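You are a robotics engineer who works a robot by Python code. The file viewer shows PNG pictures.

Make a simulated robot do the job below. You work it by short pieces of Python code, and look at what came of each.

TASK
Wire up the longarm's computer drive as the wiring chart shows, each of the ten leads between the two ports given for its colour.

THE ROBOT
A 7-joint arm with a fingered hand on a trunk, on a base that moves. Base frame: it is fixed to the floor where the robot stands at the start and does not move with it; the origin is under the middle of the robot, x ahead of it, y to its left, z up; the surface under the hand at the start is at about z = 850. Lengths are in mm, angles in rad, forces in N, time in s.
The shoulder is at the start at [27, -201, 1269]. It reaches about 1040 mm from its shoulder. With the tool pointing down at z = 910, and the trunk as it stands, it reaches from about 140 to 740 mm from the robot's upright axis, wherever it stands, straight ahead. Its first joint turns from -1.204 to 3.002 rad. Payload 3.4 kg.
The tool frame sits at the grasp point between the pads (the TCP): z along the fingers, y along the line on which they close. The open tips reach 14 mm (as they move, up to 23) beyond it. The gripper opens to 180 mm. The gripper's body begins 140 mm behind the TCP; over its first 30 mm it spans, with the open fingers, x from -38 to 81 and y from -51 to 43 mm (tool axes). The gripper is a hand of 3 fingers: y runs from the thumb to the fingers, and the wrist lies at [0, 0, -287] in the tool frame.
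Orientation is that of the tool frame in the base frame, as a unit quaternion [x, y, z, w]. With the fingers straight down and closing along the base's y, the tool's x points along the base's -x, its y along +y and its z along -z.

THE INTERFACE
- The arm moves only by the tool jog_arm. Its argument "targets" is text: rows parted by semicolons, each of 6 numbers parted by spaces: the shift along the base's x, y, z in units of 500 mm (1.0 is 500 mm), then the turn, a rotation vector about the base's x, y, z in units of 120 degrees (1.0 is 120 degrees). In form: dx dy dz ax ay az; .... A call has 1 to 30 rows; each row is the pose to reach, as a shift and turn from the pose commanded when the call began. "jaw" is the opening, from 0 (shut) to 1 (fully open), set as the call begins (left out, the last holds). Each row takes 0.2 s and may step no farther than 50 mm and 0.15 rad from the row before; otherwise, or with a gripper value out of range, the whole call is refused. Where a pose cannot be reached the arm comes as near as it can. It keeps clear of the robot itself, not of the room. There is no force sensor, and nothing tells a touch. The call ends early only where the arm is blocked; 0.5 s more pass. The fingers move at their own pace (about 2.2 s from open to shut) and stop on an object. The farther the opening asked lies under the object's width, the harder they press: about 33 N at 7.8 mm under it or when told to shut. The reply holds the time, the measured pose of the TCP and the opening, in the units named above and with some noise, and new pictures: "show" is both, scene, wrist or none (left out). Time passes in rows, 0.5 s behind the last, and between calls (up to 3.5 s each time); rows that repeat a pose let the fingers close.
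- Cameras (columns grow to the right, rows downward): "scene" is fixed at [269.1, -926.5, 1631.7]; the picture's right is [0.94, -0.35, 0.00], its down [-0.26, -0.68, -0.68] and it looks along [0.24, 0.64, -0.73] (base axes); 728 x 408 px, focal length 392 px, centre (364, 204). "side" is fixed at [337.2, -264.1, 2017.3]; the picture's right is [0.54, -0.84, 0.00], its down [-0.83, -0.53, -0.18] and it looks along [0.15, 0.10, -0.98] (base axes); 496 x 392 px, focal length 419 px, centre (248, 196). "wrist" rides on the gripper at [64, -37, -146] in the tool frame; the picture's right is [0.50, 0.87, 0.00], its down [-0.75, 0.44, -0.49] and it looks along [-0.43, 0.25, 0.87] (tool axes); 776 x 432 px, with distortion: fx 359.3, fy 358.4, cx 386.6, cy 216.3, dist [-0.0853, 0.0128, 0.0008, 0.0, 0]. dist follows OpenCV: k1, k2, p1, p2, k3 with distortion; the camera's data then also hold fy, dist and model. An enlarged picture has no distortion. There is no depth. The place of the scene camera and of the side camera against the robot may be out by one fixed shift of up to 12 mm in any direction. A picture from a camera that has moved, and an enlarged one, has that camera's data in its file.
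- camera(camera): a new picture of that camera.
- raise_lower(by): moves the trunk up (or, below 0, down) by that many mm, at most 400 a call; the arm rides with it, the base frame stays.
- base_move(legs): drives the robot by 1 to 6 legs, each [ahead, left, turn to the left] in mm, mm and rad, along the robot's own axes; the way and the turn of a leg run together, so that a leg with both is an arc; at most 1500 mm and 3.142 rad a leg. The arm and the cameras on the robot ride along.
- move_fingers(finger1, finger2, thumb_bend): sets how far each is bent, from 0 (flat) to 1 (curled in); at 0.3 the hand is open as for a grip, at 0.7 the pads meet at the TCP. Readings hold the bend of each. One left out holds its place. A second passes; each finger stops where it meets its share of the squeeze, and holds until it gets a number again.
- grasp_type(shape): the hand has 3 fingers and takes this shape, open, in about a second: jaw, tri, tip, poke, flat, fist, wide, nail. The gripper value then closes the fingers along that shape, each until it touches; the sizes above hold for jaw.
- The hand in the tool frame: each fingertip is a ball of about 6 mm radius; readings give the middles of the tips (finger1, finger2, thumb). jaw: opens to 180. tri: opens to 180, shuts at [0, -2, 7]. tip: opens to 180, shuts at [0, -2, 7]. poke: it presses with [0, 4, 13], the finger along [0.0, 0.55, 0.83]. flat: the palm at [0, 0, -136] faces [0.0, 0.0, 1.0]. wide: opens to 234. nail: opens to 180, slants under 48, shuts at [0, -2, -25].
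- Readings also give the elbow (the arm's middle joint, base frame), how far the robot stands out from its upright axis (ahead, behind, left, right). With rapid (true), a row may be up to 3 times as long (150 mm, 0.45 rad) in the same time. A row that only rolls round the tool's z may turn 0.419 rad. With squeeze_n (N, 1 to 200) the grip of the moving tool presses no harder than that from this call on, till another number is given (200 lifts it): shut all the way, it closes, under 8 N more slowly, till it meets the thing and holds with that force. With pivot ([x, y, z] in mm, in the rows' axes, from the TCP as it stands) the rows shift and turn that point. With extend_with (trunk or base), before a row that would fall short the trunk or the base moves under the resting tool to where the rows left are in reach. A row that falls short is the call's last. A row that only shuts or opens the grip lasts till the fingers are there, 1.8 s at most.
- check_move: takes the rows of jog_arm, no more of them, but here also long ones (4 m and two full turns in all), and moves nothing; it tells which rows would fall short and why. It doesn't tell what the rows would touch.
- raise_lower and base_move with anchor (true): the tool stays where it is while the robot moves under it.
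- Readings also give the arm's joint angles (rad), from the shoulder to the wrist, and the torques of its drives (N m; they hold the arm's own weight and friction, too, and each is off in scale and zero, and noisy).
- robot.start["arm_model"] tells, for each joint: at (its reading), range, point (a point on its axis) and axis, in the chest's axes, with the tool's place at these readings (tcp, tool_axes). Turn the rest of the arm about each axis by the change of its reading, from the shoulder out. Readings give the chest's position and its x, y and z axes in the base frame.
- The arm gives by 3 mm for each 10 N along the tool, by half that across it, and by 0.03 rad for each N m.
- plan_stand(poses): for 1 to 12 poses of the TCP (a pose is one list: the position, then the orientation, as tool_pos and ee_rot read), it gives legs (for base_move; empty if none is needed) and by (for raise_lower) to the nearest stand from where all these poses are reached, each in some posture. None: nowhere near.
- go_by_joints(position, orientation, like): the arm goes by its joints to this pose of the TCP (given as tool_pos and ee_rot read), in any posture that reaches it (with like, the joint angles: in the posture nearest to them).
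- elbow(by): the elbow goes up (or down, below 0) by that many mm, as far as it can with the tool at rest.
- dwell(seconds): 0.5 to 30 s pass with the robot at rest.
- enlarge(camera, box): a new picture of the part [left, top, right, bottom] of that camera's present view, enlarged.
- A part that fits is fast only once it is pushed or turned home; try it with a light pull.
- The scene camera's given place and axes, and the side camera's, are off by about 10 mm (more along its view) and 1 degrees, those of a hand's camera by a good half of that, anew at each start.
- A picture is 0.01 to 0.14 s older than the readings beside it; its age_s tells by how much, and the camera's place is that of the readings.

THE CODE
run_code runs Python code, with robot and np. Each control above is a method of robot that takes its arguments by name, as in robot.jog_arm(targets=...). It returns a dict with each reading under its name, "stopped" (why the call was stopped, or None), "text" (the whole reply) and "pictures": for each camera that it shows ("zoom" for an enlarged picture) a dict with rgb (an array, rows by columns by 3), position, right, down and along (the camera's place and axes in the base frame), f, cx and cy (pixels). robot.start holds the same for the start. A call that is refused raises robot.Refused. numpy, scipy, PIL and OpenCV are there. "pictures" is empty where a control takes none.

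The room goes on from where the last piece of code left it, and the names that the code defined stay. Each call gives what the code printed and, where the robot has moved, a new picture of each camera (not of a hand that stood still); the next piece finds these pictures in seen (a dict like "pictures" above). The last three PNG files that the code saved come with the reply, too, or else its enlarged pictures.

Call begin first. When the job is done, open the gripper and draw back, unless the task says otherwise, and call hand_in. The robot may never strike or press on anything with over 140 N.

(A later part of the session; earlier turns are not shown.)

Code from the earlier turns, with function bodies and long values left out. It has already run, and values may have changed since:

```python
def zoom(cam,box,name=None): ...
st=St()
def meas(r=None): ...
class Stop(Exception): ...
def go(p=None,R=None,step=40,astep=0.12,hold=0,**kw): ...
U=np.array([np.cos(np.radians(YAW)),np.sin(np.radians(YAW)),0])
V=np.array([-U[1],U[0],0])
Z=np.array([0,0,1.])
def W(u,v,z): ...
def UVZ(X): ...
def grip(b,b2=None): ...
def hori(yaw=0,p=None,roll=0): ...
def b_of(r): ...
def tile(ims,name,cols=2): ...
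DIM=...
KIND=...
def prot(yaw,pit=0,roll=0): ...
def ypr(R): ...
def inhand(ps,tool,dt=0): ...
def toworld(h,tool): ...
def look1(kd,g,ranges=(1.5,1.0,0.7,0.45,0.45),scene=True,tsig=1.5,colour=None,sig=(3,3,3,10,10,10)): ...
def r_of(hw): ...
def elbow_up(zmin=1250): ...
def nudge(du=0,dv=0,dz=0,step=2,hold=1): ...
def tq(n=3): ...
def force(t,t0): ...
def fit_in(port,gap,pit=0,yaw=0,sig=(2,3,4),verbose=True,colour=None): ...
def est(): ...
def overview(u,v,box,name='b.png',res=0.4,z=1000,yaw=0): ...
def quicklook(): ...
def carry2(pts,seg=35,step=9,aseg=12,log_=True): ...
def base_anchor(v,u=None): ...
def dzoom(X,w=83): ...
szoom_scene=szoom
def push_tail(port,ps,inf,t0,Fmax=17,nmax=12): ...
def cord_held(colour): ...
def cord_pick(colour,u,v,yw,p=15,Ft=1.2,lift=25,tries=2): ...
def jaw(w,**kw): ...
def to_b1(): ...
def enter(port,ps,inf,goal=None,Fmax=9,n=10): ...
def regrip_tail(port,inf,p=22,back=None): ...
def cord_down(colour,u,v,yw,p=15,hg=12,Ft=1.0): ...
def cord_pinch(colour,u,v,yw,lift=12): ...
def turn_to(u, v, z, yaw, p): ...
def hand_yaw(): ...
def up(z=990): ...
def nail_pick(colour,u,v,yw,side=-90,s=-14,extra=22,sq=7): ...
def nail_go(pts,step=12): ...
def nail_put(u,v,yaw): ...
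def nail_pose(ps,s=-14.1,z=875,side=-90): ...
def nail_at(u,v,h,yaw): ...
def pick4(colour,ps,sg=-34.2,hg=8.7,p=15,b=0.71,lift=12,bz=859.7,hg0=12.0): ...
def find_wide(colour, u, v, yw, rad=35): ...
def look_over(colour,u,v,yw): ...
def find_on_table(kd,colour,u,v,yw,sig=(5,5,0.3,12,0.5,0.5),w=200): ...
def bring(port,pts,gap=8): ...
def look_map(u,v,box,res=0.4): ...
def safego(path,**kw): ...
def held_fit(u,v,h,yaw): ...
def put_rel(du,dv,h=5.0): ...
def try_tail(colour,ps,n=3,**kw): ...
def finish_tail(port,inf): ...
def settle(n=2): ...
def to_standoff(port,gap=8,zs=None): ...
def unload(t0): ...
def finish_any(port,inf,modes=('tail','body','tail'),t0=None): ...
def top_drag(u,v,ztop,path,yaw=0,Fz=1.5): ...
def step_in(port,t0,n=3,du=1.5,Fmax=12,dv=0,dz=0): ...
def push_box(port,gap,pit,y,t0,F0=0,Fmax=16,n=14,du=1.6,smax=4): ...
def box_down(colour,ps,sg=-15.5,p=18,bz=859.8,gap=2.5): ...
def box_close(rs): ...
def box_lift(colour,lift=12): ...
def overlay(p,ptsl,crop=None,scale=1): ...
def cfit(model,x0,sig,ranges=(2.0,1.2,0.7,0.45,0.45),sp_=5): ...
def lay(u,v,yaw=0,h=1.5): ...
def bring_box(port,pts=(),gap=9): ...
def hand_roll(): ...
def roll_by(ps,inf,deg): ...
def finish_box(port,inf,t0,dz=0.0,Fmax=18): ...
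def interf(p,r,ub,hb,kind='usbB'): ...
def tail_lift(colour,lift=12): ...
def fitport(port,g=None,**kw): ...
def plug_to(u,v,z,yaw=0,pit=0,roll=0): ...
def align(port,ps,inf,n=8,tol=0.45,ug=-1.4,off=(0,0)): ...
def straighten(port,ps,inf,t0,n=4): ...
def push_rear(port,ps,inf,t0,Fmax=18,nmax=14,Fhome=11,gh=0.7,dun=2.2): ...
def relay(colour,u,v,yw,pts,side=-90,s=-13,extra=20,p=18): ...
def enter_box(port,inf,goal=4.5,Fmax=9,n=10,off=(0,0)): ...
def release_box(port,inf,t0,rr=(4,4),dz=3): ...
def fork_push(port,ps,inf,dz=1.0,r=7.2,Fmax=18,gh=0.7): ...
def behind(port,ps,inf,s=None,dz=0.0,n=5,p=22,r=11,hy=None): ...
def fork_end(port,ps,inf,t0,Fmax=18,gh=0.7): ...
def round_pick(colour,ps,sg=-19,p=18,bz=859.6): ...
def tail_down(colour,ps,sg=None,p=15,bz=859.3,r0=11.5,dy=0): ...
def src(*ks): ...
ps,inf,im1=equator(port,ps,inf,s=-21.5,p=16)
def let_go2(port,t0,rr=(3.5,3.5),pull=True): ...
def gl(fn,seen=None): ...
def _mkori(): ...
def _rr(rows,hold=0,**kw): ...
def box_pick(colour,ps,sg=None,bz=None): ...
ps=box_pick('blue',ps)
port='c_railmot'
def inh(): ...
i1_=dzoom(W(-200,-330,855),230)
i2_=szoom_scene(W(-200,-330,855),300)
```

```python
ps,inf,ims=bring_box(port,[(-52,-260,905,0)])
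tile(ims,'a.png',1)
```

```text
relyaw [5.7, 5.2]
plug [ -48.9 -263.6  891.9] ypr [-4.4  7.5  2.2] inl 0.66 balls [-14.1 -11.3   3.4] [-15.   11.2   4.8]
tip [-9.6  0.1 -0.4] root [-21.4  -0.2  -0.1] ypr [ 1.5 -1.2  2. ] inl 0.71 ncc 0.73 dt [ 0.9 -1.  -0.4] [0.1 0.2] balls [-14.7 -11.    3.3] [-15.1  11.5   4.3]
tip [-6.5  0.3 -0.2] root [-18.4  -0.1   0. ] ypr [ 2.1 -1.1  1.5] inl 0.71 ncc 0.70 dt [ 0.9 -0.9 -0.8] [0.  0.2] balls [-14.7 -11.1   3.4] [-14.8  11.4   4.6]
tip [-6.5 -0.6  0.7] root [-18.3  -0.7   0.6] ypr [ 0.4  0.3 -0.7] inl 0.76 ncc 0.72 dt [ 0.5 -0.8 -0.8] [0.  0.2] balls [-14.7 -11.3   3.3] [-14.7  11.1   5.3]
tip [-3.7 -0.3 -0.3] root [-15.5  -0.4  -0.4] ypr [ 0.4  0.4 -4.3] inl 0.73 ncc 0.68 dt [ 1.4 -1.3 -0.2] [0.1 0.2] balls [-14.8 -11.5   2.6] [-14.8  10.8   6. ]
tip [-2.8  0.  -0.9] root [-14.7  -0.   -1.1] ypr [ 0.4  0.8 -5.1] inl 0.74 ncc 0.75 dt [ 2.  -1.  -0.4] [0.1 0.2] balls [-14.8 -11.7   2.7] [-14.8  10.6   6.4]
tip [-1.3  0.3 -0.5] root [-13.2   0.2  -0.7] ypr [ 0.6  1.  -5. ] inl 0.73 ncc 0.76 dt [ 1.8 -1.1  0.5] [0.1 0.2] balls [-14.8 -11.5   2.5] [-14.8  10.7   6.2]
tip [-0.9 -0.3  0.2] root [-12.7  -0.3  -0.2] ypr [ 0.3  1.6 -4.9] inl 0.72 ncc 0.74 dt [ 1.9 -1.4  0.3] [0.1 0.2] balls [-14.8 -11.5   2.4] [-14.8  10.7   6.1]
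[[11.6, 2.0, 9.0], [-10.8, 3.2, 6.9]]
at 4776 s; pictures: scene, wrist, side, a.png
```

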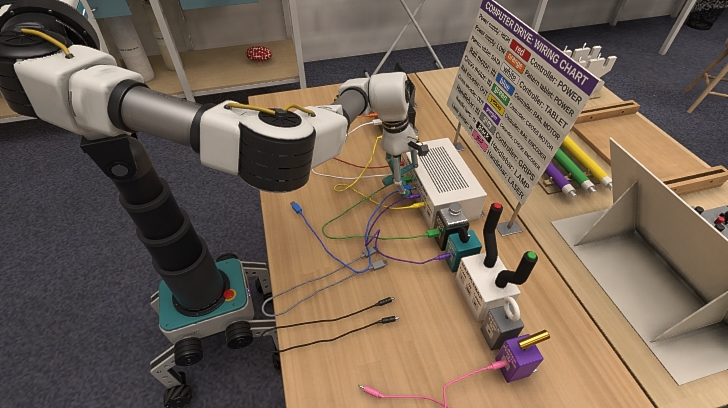

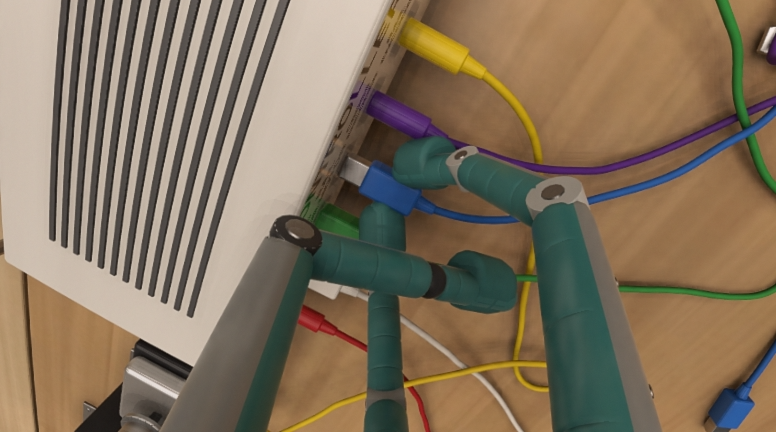

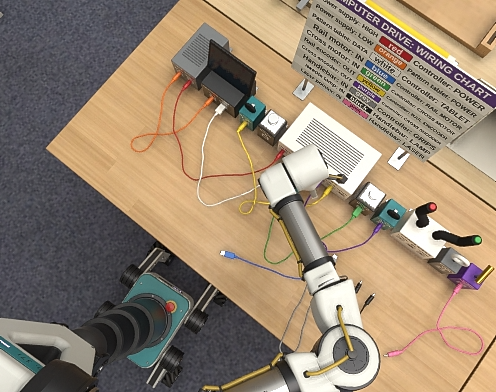

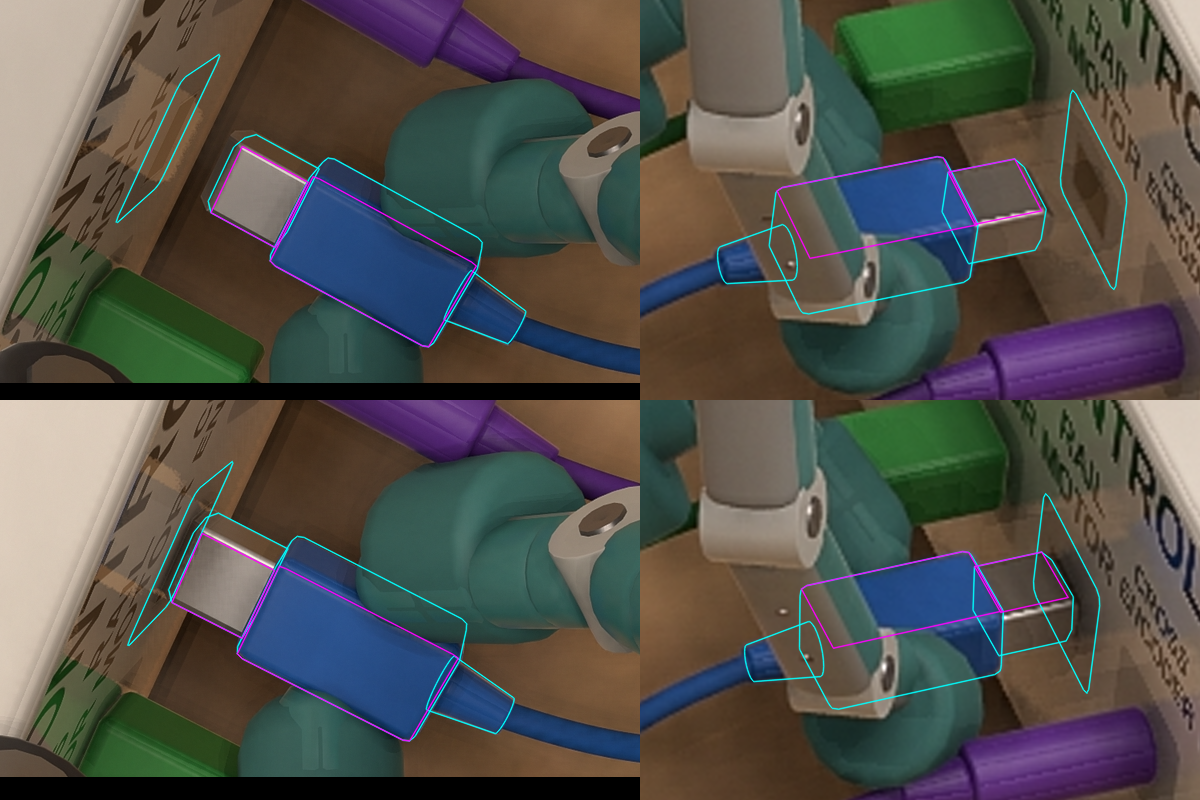

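```python
def refit(port,roll=2):
    g=toworld(st.H,meas()); y,p_,r_=ypr(g[1]); st.H=inhand((g[0],prot(y,p_,roll)),meas())
    return fitport(port,sig=(1,1,1,2,2,1.0),scan=False)
print('hand pitch',90-np.degrees(np.arcsin(-st.R.apply([0,0,1])[2])),hand_roll())
ps,inf,im=refit(port,2); ps,inf,im2=refit(port,ypr(ps[1])[2]); tile([im2],'a.png',1)
```

```text
hand pitch 11.063712087521324 -0.04031152487448731
tip [-0.8 -0.2  0.1] root [-12.6  -0.3  -0.2] ypr [0.5 1.5 1.3] inl 0.68 ncc 0.73 dt [ 1.9 -1.4  0.1] [0.1 0.2] balls [-14.8 -11.1   3.5] [-14.8  11.4   4.7]
tip [-0.8 -0.3  0.4] root [-12.6  -0.4  -0. ] ypr [0.2 2.1 0.6] inl 0.70 ncc 0.73 dt [ 1.9 -1.4  0.1] [0.1 0.2] balls [-14.8 -11.2   3.4] [-14.8  11.3   4.9]
at 4776 s; pictures: a.png
```

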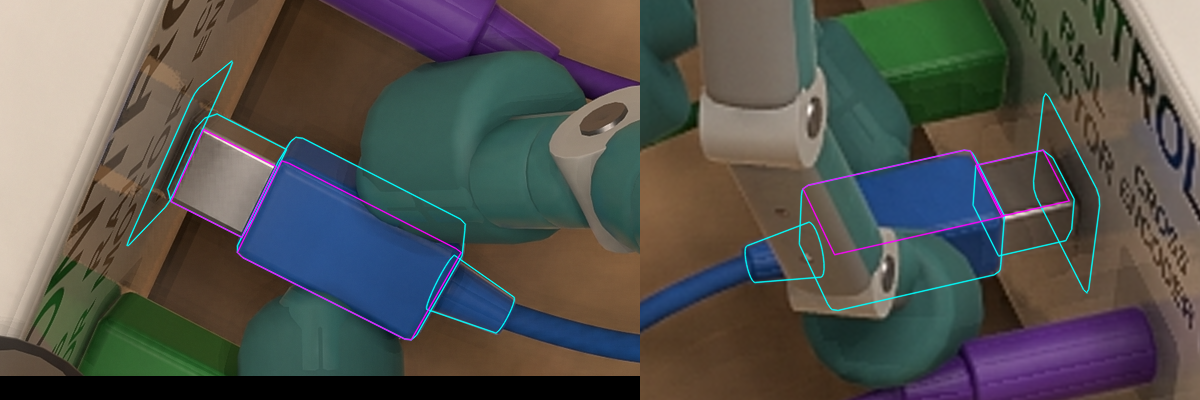

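```python
ps,inf,ims,t0=enter_box(port,inf,goal=4.3,Fmax=9.5)
tile(ims[-2:],'a.png',1)
```

```text
tip [ 0.2 -0.4  0.2] root [-11.6  -0.7   0.4] ypr [ 1.2 -1.2 -0.8] inl 0.76 ncc 0.74 dt [ 1.3 -0.3 -0.1] [0.  0.2] balls [-14.5 -11.    2.5] [-13.7  11.6   3.5]
     F [-0.2 -0.3  1.5] [[11.6, 2.0, 9.0], [-11.0, 2.9, 8.0]]
Traceback (most recent call last):
  File "code287", line 3, in fitport
    ps,inf,im=_fitport0(port,g,**kw); w=st.wv; m=np.zeros(w['rgb'].shape[:2],np.uint8)
              ~~~~~~~~~^^^^^^^^^^^^^
  File "code99", line 67, in fitport
    x,inf=cfit(model,np.zeros(10),sg,(1.3,0.9,0.6,0.45));model(x);ps=getp(x);inf['pts']=[xf(ps,q) for q in P0]
          ~~~~^^^^^^^^^^^^^^^^^^^^^^^^^^^^^^^^^^^^^^^^^^
  File "code261", line 9, in cfit
    return _cfit0(m2,x0,sig,ranges,sp_)
  File "code26", line 82, in cfit
    e=res(x);J=np.stack([(res(x+np.eye(len(x))[i]*0.01)-e)/0.01 for i in range(len(x))],1);dx=np.zeros(len(x))
                          ~~~~~~~~~~~~~~~~~~~~~~~~~~~~~^~
ValueError: operands could not be broadcast together with shapes (397,) (439,)
at 4780 s; pictures: scene, wrist, side, 8000_zoom.png, 8003_zoom.png, 8004_zoom.png
```

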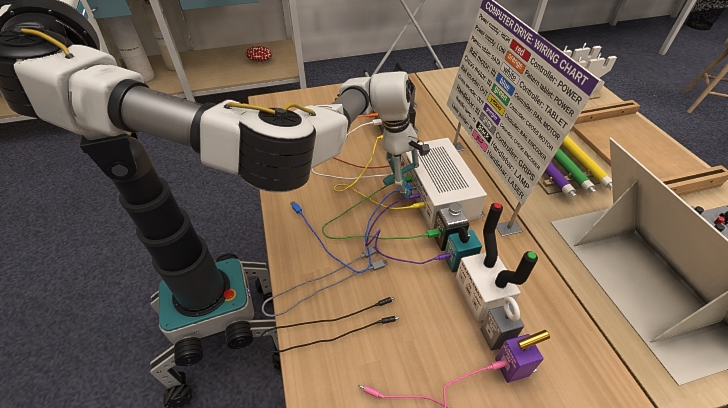

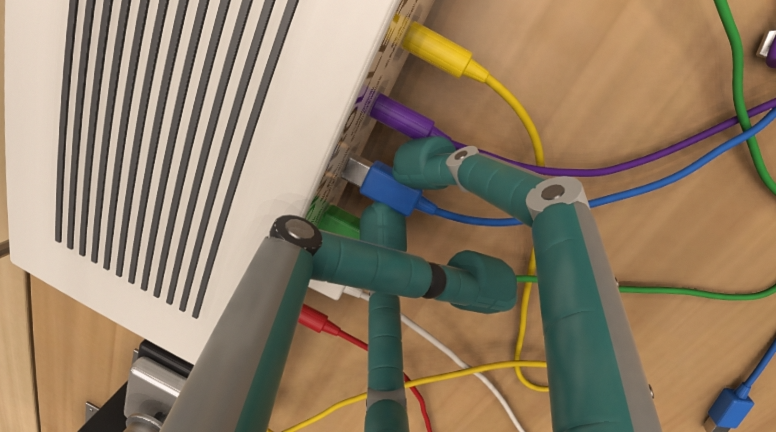

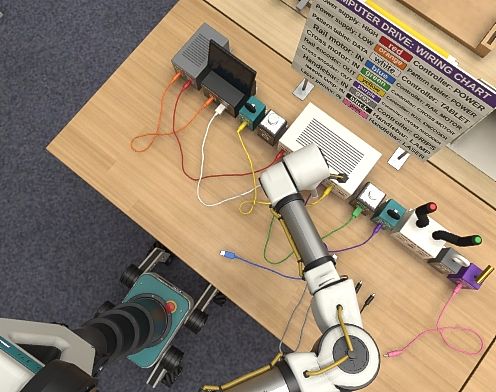

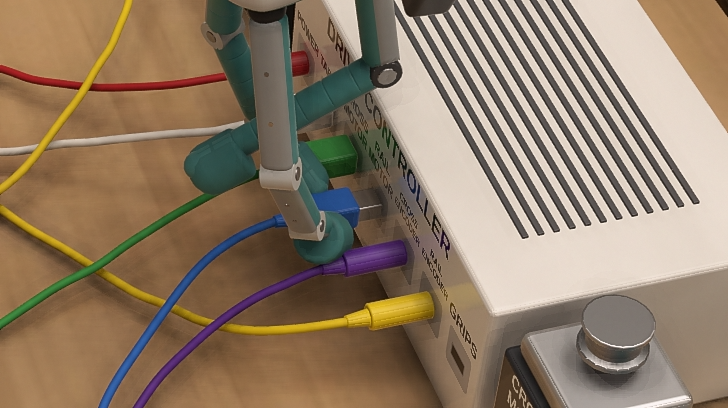

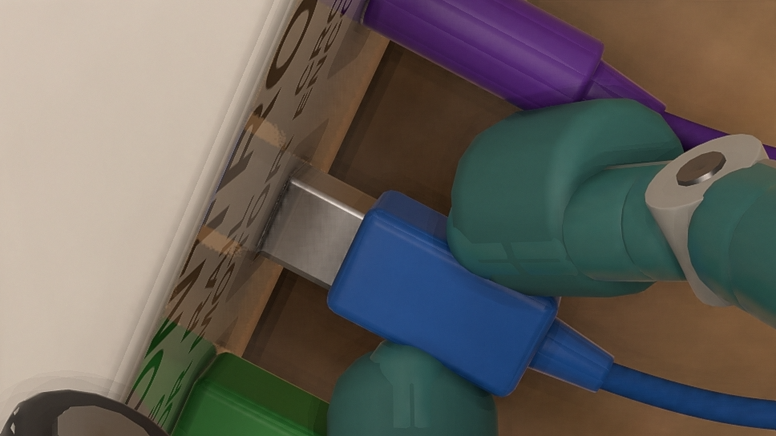

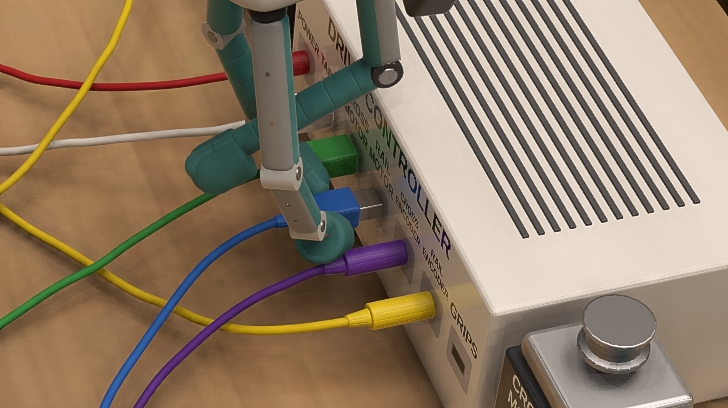

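```python
_fitport1=fitport
def fitport(port,g=None,**kw):
    for k in range(4):
        try: return _fitport1(port,g,**kw)
        except ValueError:
            h=st.H; st.H=(h[0]+h[1].apply([0.35,0,0]),h[1])
    raise Stop('fit')
t0=st.t0; print(force(tq(2),t0).round(1))
ps,inf,im=fitport(port,sig=(1.5,.7,.7,2,2,2)); tile([im],'a.png',1)
```

```text
[ 1.3  0.  -0.5]
tip [ 0.5  0.  -0.5] root [-11.3  -0.3  -0.2] ypr [ 1.4 -1.3 -0.1] inl 0.73 ncc 0.74 dt [ 1.3 -0.2 -0.1] [0.  0.2] balls [-15.5 -11.7   1.8] [-14.7  12.    2.1]
at 4781 s; pictures: scene, wrist, side, a.png
```

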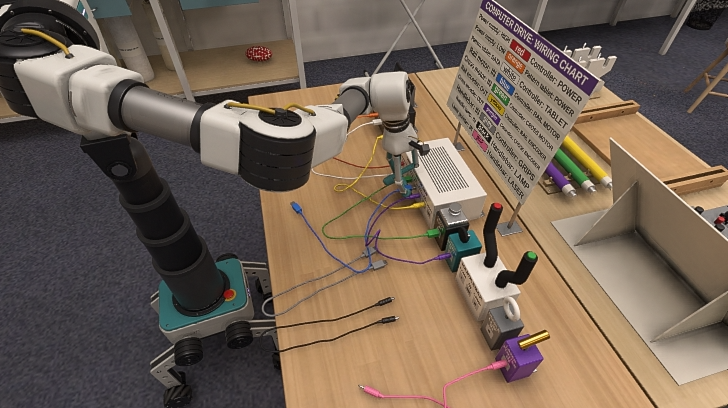

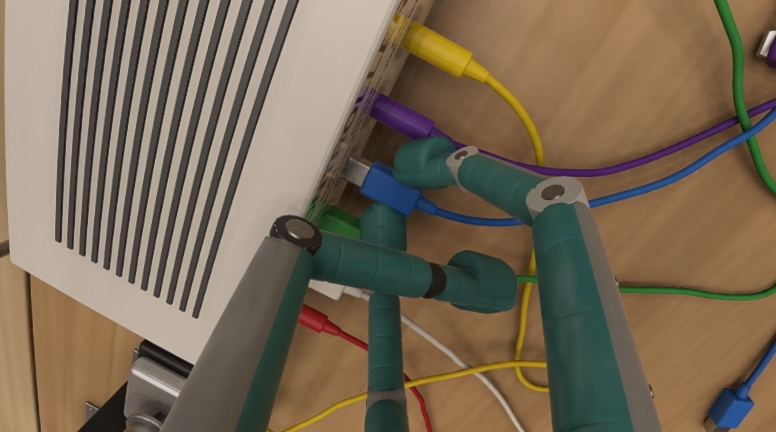

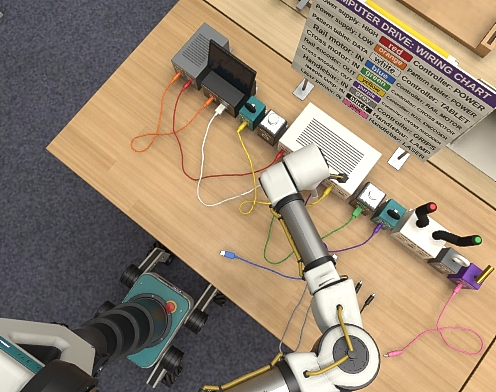

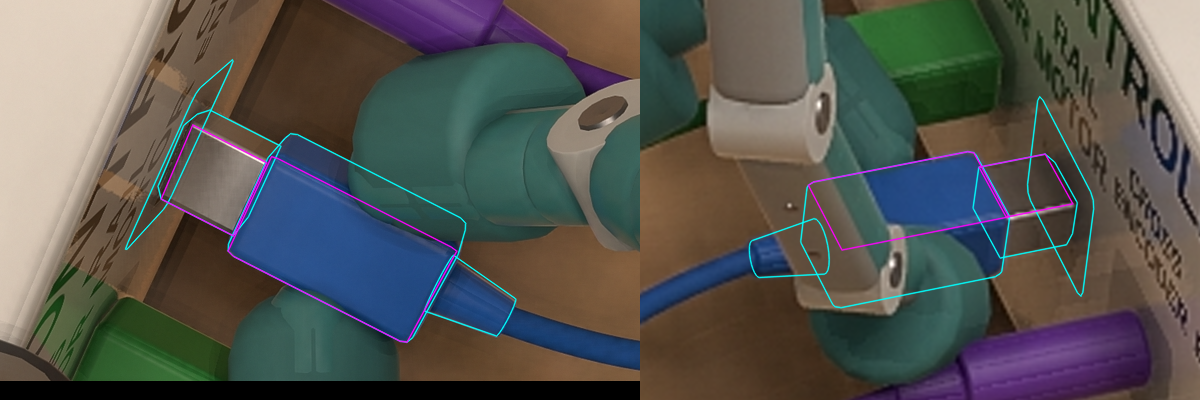

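```python
t00=t0
ps,inf,ims,t0=enter_box(port,inf,goal=4.3,Fmax=8.5); t0=t00; st.t0=t0
tile(ims[-2:],'a.png',1)
```

```text
tip [ 1.6  0.4 -0.7] root [-10.2  -0.2  -0.6] ypr [ 3.  -0.2  0.3] inl 0.80 ncc 0.77 dt [ 0.9 -0.9 -0. ] [0.1 0.2] balls [-15.  -11.6   2.6] [-13.5  12.    2.3]
     F [ 1.6  0.7 -0.1] [[12.4, 3.2, 9.1], [-11.2, 4.4, 8.9]]
gap 9.7 depth 2.1 yaw 1.5 pit 0.2 roll 0.8 off [-0.1 -0. ] inl 0.76 ncc 0.82 score 418 dt [ 2.1 -0.5 -0.9] balls [-14.4 -11.1   2.6] [-13.   11.7   2.9]
     F [ 2.7  1.2 -0.6] [[11.7, 4.0, 9.8], [-11.2, 4.4, 8.9]]
gap 9.3 depth 2.5 yaw 0.3 pit 1.5 roll 1.3 off [ 0.1 -0. ] inl 0.74 ncc 0.80 score 416 dt [ 1.4  0.  -0.1] balls [-15.5 -12.5   3.6] [-12.7  11.7   3.3]
     F [ 2.7  1.4 -0. ] [[13.1, 5.6, 9.1], [-11.2, 4.4, 8.9]]
gap 7.6 depth 4.2 yaw 0.7 pit 1.4 roll 1.2 off [0.1 0.1] inl 0.72 ncc 0.78 score 414 dt [ 0.8 -0.1 -0.2] balls [-15.2 -12.5   3.8] [-13.8  12.1   3.5]
     F [2.4 0.8 1.2] [[13.1, 5.6, 9.1], [-11.5, 6.0, 8.6]]
gap 7.0 depth 4.9 yaw 1.1 pit 1.7 roll 0.8 off [-0.  0.] inl 0.75 ncc 0.72 score 413 dt [ 1.  -0.7  0.1] balls [-15.2 -12.6   3.9] [-13.7  12.    3.8]
     F [ 2.6  0.7 -0. ] [[13.1, 5.6, 9.1], [-11.5, 6.0, 8.6]]
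at 4788 s; pictures: scene, wrist, side, a.png
```

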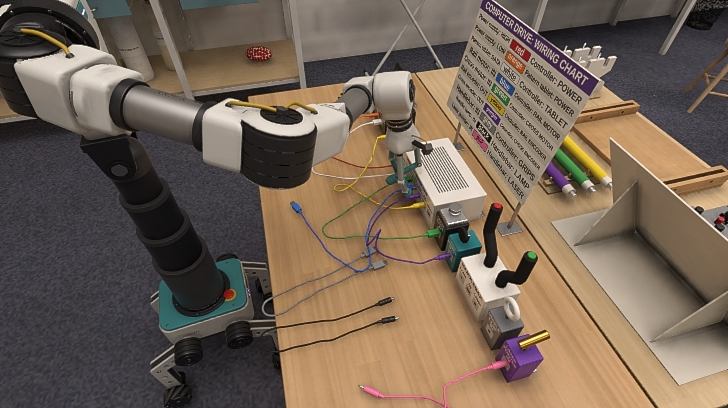

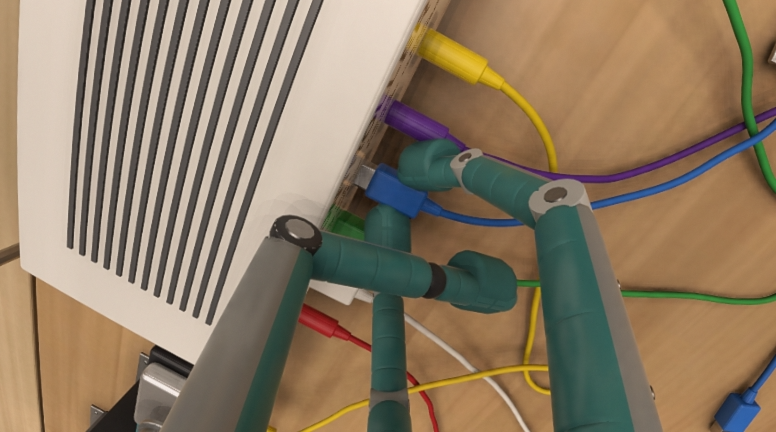

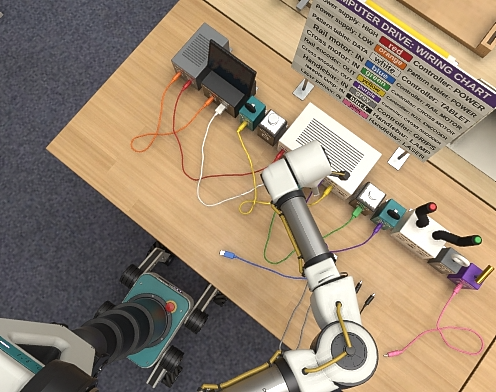

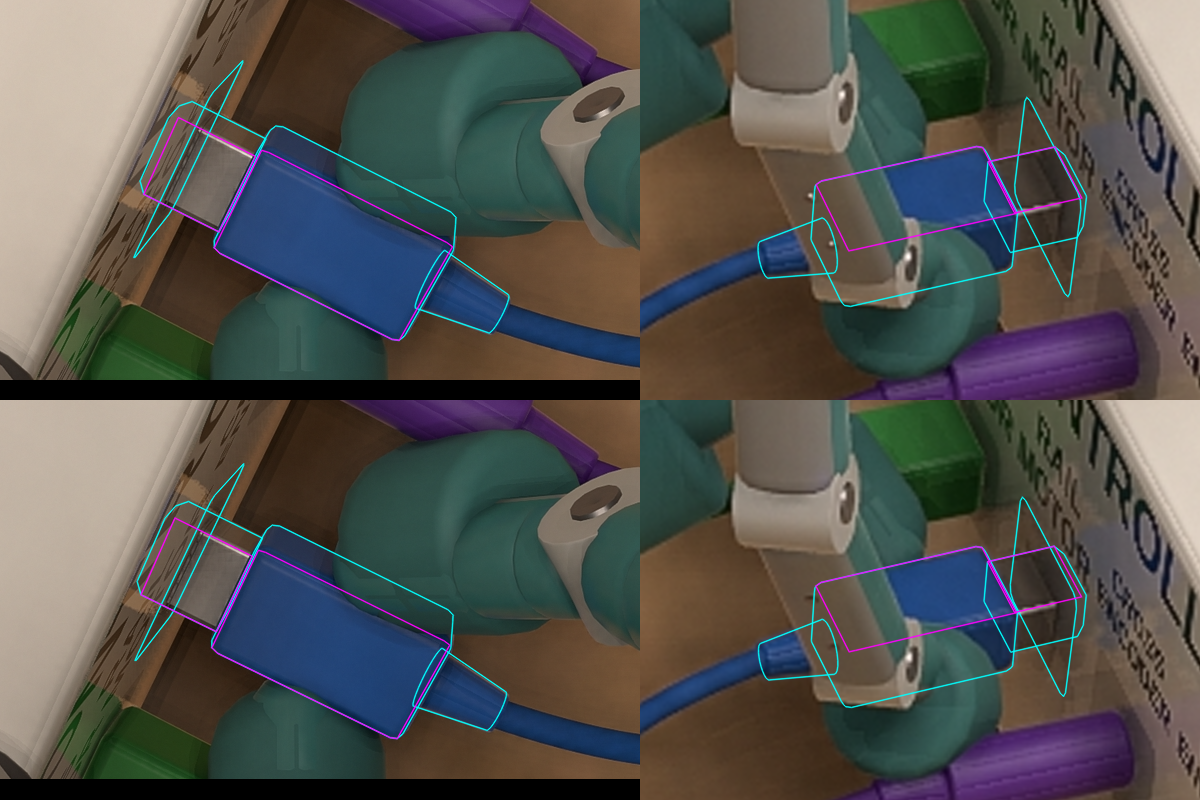

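```python
def release_up(port,inf,t0,rr=(3.5,3.0),lift=13,p=22):
    d=DIM[KIND[st.colour]]; unload(t0); nudge(-1.5,0,0,hold=0); sb=np.mean([q[0] for q in inf['balls']]); r0=(d['hw']+4)/0.866-2
    grip(0.68); grip(b_of(r0+rr[0]),b_of(r0+rr[1])); st.last=robot.dwell(seconds=0.5); print(st.last['fingertips'][:2])
    nudge(0,0,lift,step=3,hold=0)
    go(st.p+U*(-36-sb),hori(0,p),step=4,astep=0.05,hold=1)
    ps,inf,im=fit_in(port,inf['gap'],inf['pit']+1,inf['yaw'],sig=(1.5,3,3)); st.inf=inf
    if inf['score']<120: tile([im],'a.png',1); raise Stop('lost')
    return ps,inf,im
ps,inf,im=release_up(port,inf,t0)
grip(b_of(11.5))
ps,inf,im1=behind(port,ps,inf,s=-36,dz=0.5,p=22)
tile([im,im1],'a.png',1)
```

```text
[[13.2, 7.5, 7.8], [-12.3, 8.0, 7.0]]
gap 25.1 depth -13.2 yaw 5.5 pit 25.8 roll -2.0 off [0.5 0. ] inl 0.39 ncc 0.79 score -194 dt [ 1.7 -1.1  0.6] balls [-11.1  -9.6  32.9] [-9.4 15.8 33.5]
Traceback (most recent call last):
  File "code394", line 9, in <module>
    ps,inf,im=release_up(port,inf,t0)
              ~~~~~~~~~~^^^^^^^^^^^^^
  File "code394", line 7, in release_up
    if inf['score']<120: tile([im],'a.png',1); raise Stop('lost')
                                               ^^^^^^^^^^^^^^^^^^
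Stop: lost
at 4796 s; pictures: scene, wrist, side, a.png
```

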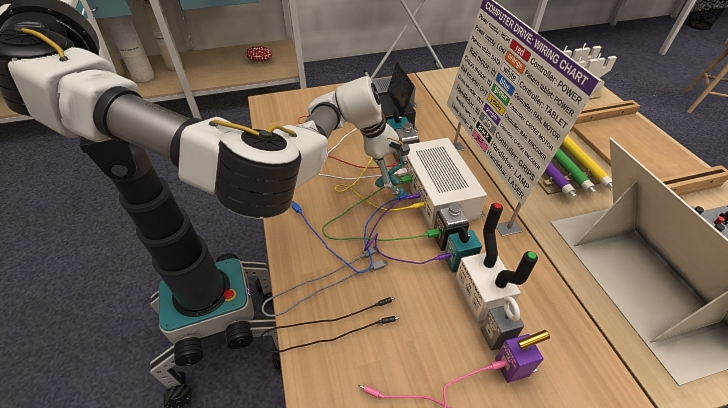

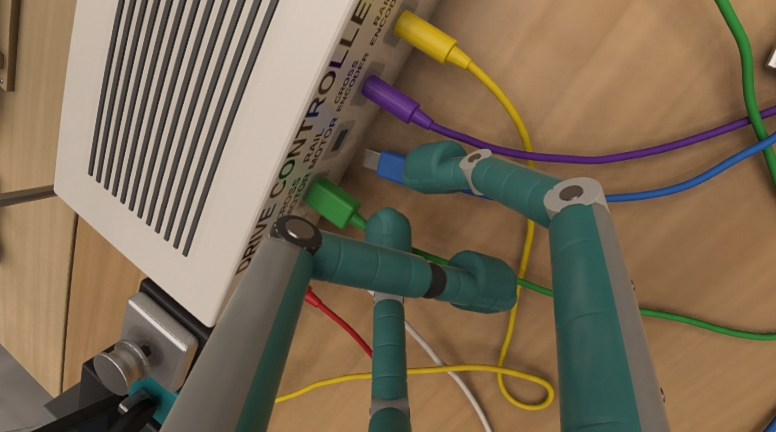

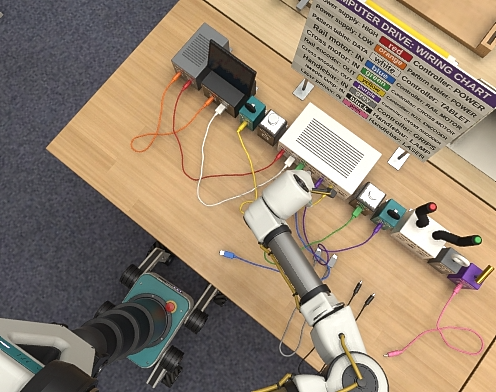

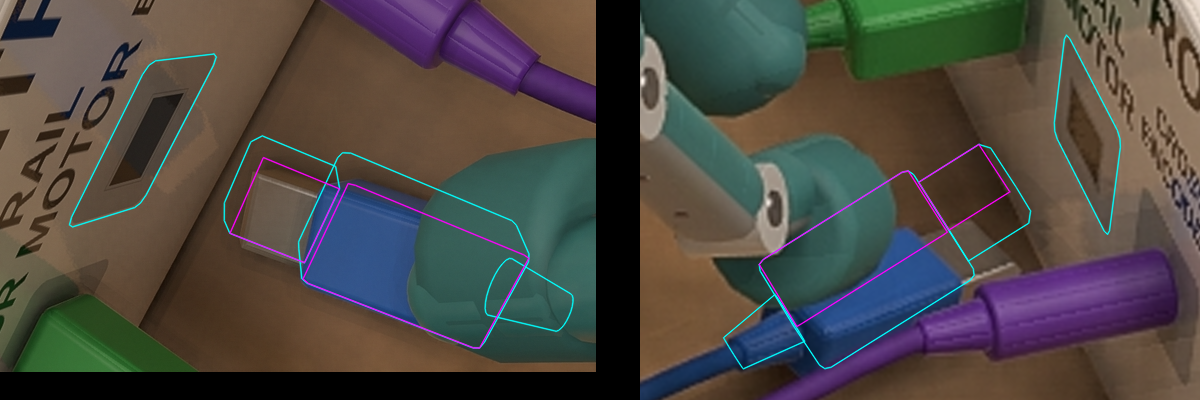

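```python
go(st.p+Z*35-U*20,step=10); grip(b_of(42))
overview(-90,-275,(10,-250,-150,-400),'b.png',res=0.3,z=985)
u,v,yw=find_wide('blue',-22,-258,12); ps,im=find_on_table('usbB','blue',u,v,yw); tile([im],'a.png',1)
```

```text
blobs [[5.0, -21.0, -252.0, 18.0]]
blue at [ -21.5 -252.6  856.6] yaw 16.7 inl 0.78 score 518
at 4802 s; pictures: scene, wrist, side, b.png, a.png
```

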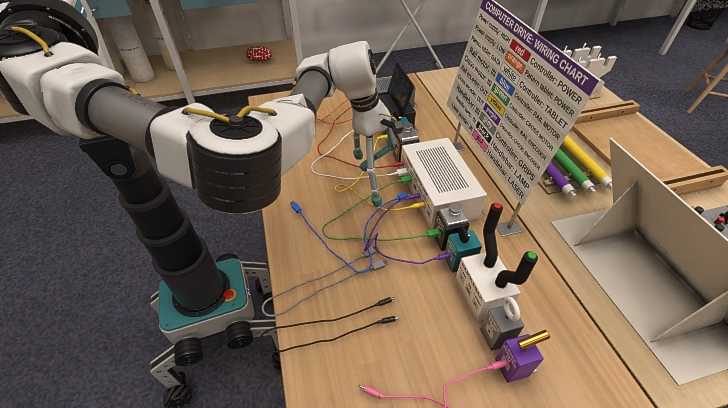

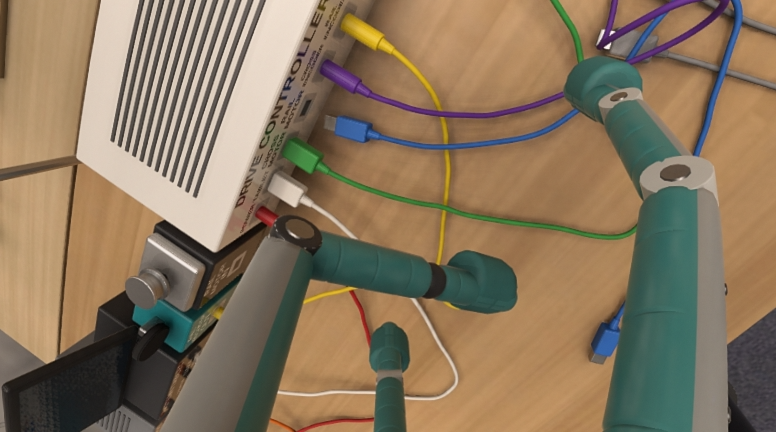

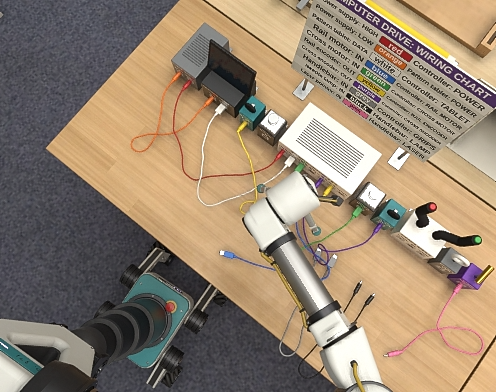

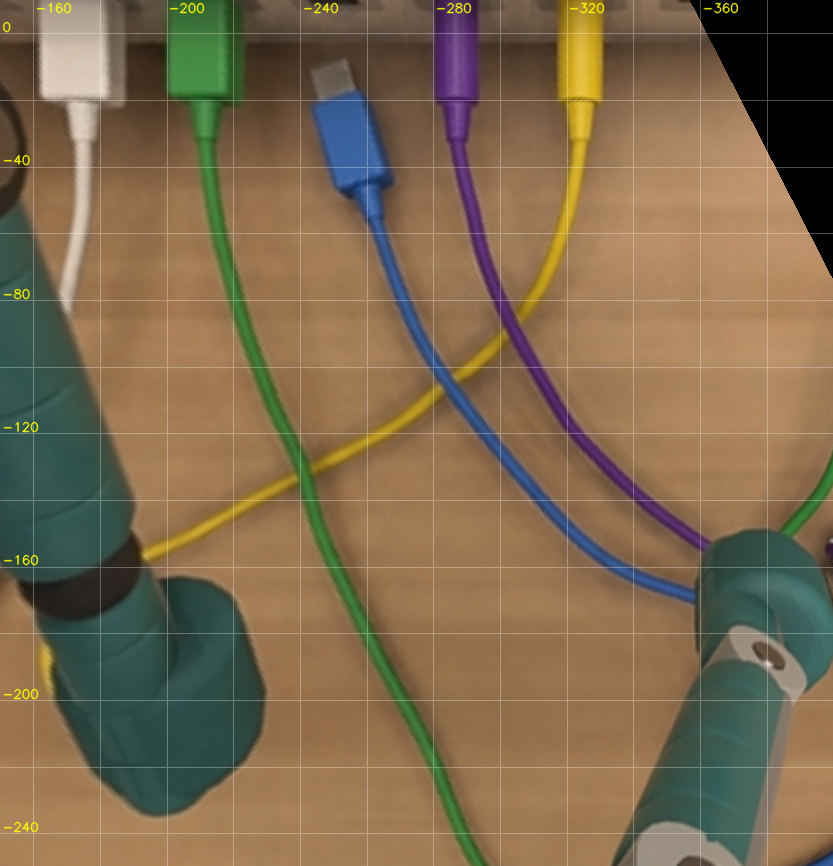

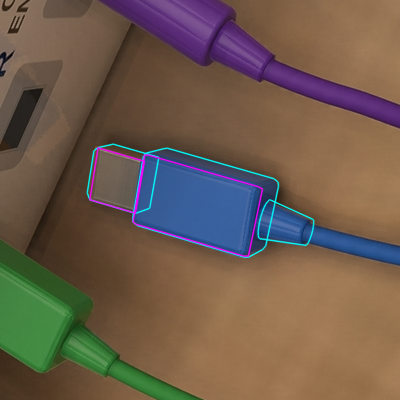

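```python
turn_to(-70,-266,945,10,18)
ps=tail_down('blue',ps,p=18,sg=-34,bz=859.6,dy=-6); grip(b_of(8.5)); grip(0.70); print(st.last['fingertips'][:2])
i1_=zoom('wrist',[250,80,560,280])
nudge(0,0,1.2,hold=0); t0=tq(2)
go(st.p-U*36-V*2,step=4,hold=1); print(force(tq(2),t0).round(1),st.last['fingertips'][:2])
i2_=zoom('wrist',[250,80,560,280]); tile([i1_,i2_],'a.png',2)
```

```text
blue at [ -20.2 -251.8  856.7] yaw 15.6 inl 0.73 score 556
blue at [ -20.4 -249.8  856.8] yaw 21.2 inl 0.82 score 531
  balls [[-38.8, -10.0, 2.2], [-34.7, 13.1, 2.4]] mid [-36.8   1.6   2.3] bz 859.7
blue at [ -20.4 -250.7  856.3] yaw 21.2 inl 0.82 score 534
  balls [[-38.9, -10.5, 2.0], [-34.8, 12.6, 2.2]] mid [-36.8   1.1   2.1] bz 859.5
[[6.5, 3.9, 8.1], [-6.1, 2.5, 8.8]]
[-2.2 -0.4  0.6] [[6.1, 2.2, 8.6], [-8.4, 2.4, 8.3]]
at 4825 s; pictures: scene, wrist, side, a.png
```

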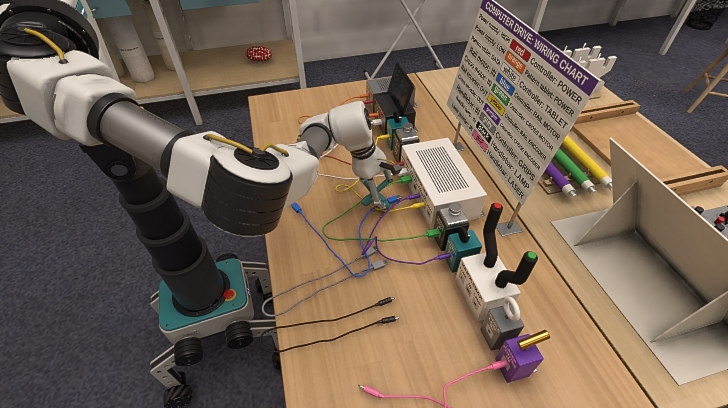

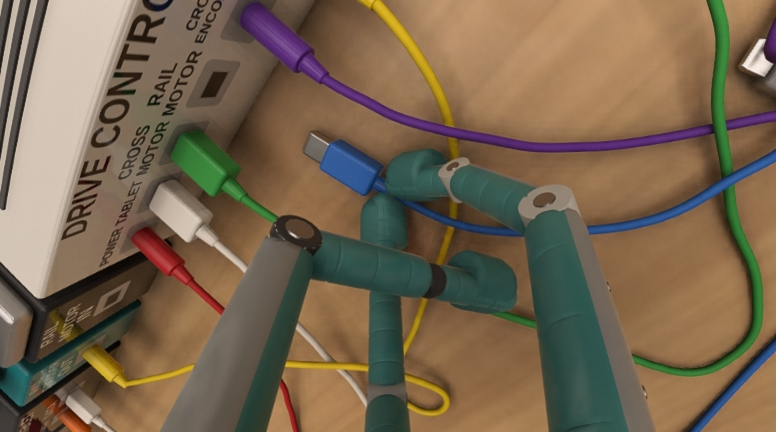

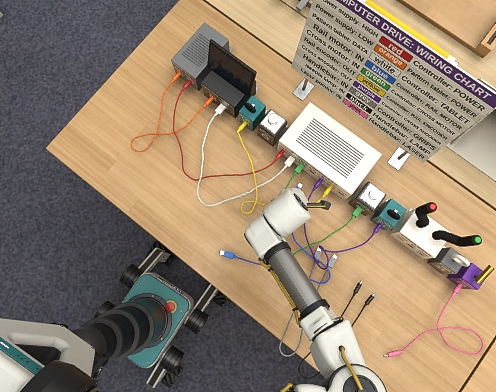

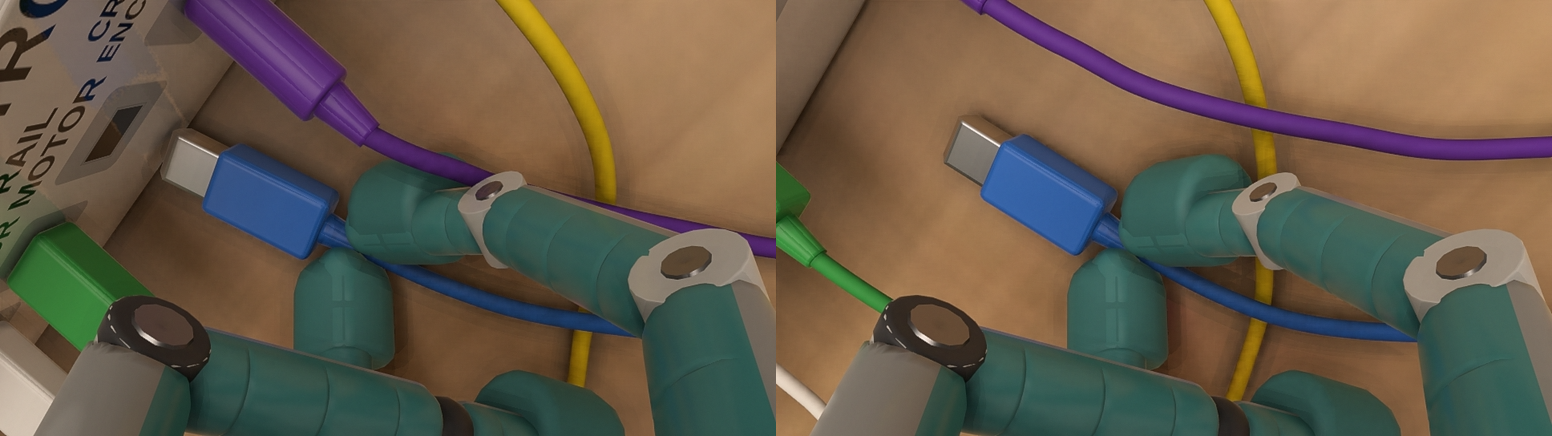

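```python
go(st.p-V*6+Z*0.3,step=3,hold=1); grip(b_of(12)); go(st.p+Z*25,step=6); go(st.p+Z*20,step=10)
grip(b_of(30)); u,v,yw=find_wide('blue',-57,-260,15); ps,im=find_on_table('usbB','blue',u,v,yw)
ps=box_pick('blue',ps); tile(st.dbg[1:],'a.png',2)
```

```text
blobs [[10.0, -59.0, -245.0, 38.0]]
blue at [ -59.4 -246.8  856.4] yaw 36.0 inl 0.72 score 477
blue at [ -60.1 -247.6  856.8] yaw 34.8 inl 0.72 score 491
blue at [ -59.6 -246.2  855.8] yaw 39.1 inl 0.72 score 478
  balls [[-18.8, -16.7, 1.9], [-17.2, 17.1, 0.8]] mid [-18.    0.2   1.3] dyaw 4.3 bz 859.7
  first [[13.3, 7.9, 6.3], [-14.0, 7.3, 6.8]]
  r 11.5 [[13.8, 7.5, 8.1], [-9.6, 3.8, 5.3]]
[[13.7, 0.9, 9.3], [-9.3, 4.2, 11.7]]
plug [ -55.4 -254.1  874.9] ypr [19.7 14.4  6.1] inl 0.60 balls [-2.8 -9.3 -0.8] [-19.1   6.5  -3.5]
frac 0.81 relyaw -14.7 [[13.5, -3.1, 9.5], [-6.1, 8.7, 10.8]]
Traceback (most recent call last):
  File "code397", line 3, in <module>
    ps=box_pick('blue',ps); tile(st.dbg[1:],'a.png',2)
  File "code386", line 12, in box_pick
    if ps is None or abs(f[0][1]-f[1][1])>3 or abs(f[0][2]-f[1][2])>2.2 or st.frac<0.6: tile(st.dbg[1:]+ims,'a.png',2); raise Stop('poor pinch')
                                                                                                                        ^^^^^^^^^^^^^^^^^^^^^^^^
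Stop: poor pinch
at 4853 s; pictures: scene, wrist, side, a.png
```

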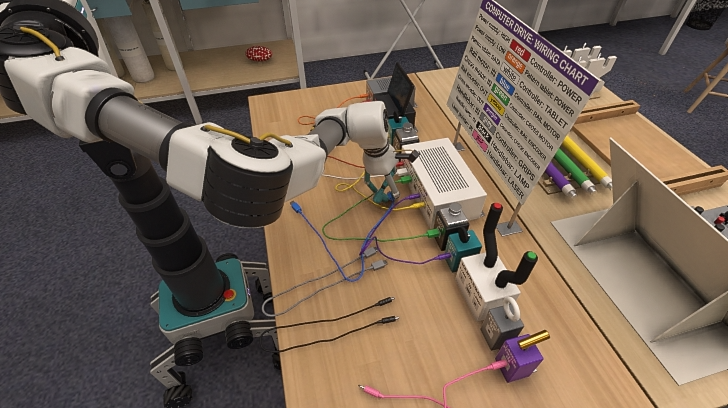

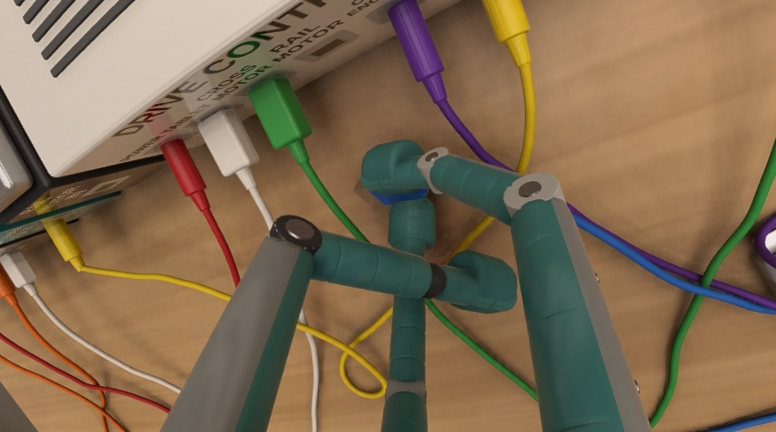

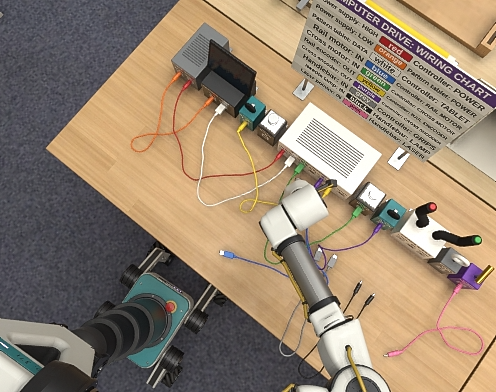

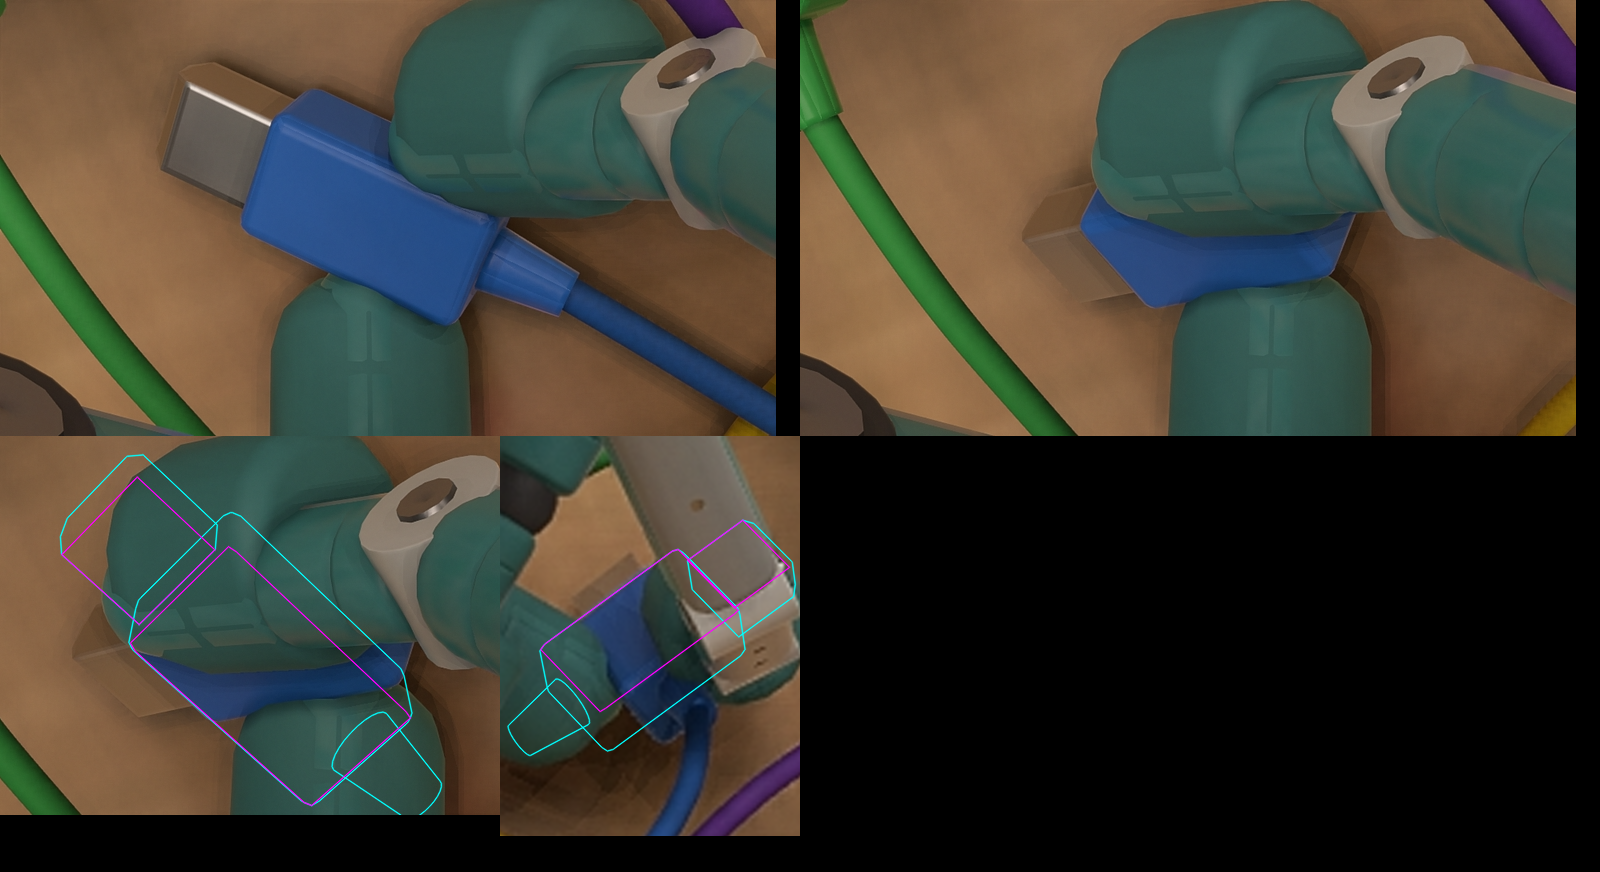

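```python
def fit_odd(colour,starts):
    f=np.array(st.last['fingertips'][:2]); Cc=meas()[0]+meas()[1].apply(f.mean(0)); res=[]
    for (y0,p0,r0_) in starts:
        Rg=prot(y0,p0,r0_); g=(Cc+Rg.apply([14,0,0])-Z*3,Rg)
        try: p1,i1,im=look1(KIND[colour],g,colour=colour,sig=(4,4,4,12,12,20),tsig=1.0)
        except Exception as e: print(e); continue
        res.append((i1['inl'],p1,i1,im))
    res.sort(key=lambda q:-q[0]); return res
res=fit_odd('blue',[(80,0,35),(80,0,-35),(85,-15,45),(85,15,45),(85,15,-45),(85,-15,-45)])
tile([q[3] for q in res[:3]]+[szoom_scene(meas()[0],70)],'a.png',2)
```

```text
plug [ -65.1 -244.   869.5] ypr [82.1 -0.5 67.4] inl 0.52 balls [-16.2  -0.2  11.2] [ -9.1   3.5 -10.3]
plug [ -64.3 -245.8  865.3] ypr [ 86.5 -19.7 -32. ] inl 0.58 balls [-17.6  -9.8  -3.1] [-7.8  8.6  6.3]
plug [ -66.9 -247.9  866.1] ypr [ 88.  -24.4  65.4] inl 0.60 balls [-14.9  -3.    9.4] [-4.5  4.8 -9.4]
plug [ -64.1 -244.4  865.9] ypr [80.4  5.8 67. ] inl 0.37 balls [-16.3   3.5  14.2] [-10.4   6.7  -7.8]
plug [ -63.2 -245.9  870.4] ypr [ 76.4  21.2 -51. ] inl 0.43 balls [-13.  -13.9  -4.7] [-10.3   4.8   8.3]
plug [ -65.1 -245.9  864.8] ypr [ 87.4 -22.  -29.6] inl 0.71 balls [-17.8 -10.   -2.8] [-7.6  8.4  6.3]
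at 4853 s; pictures: a.png
```

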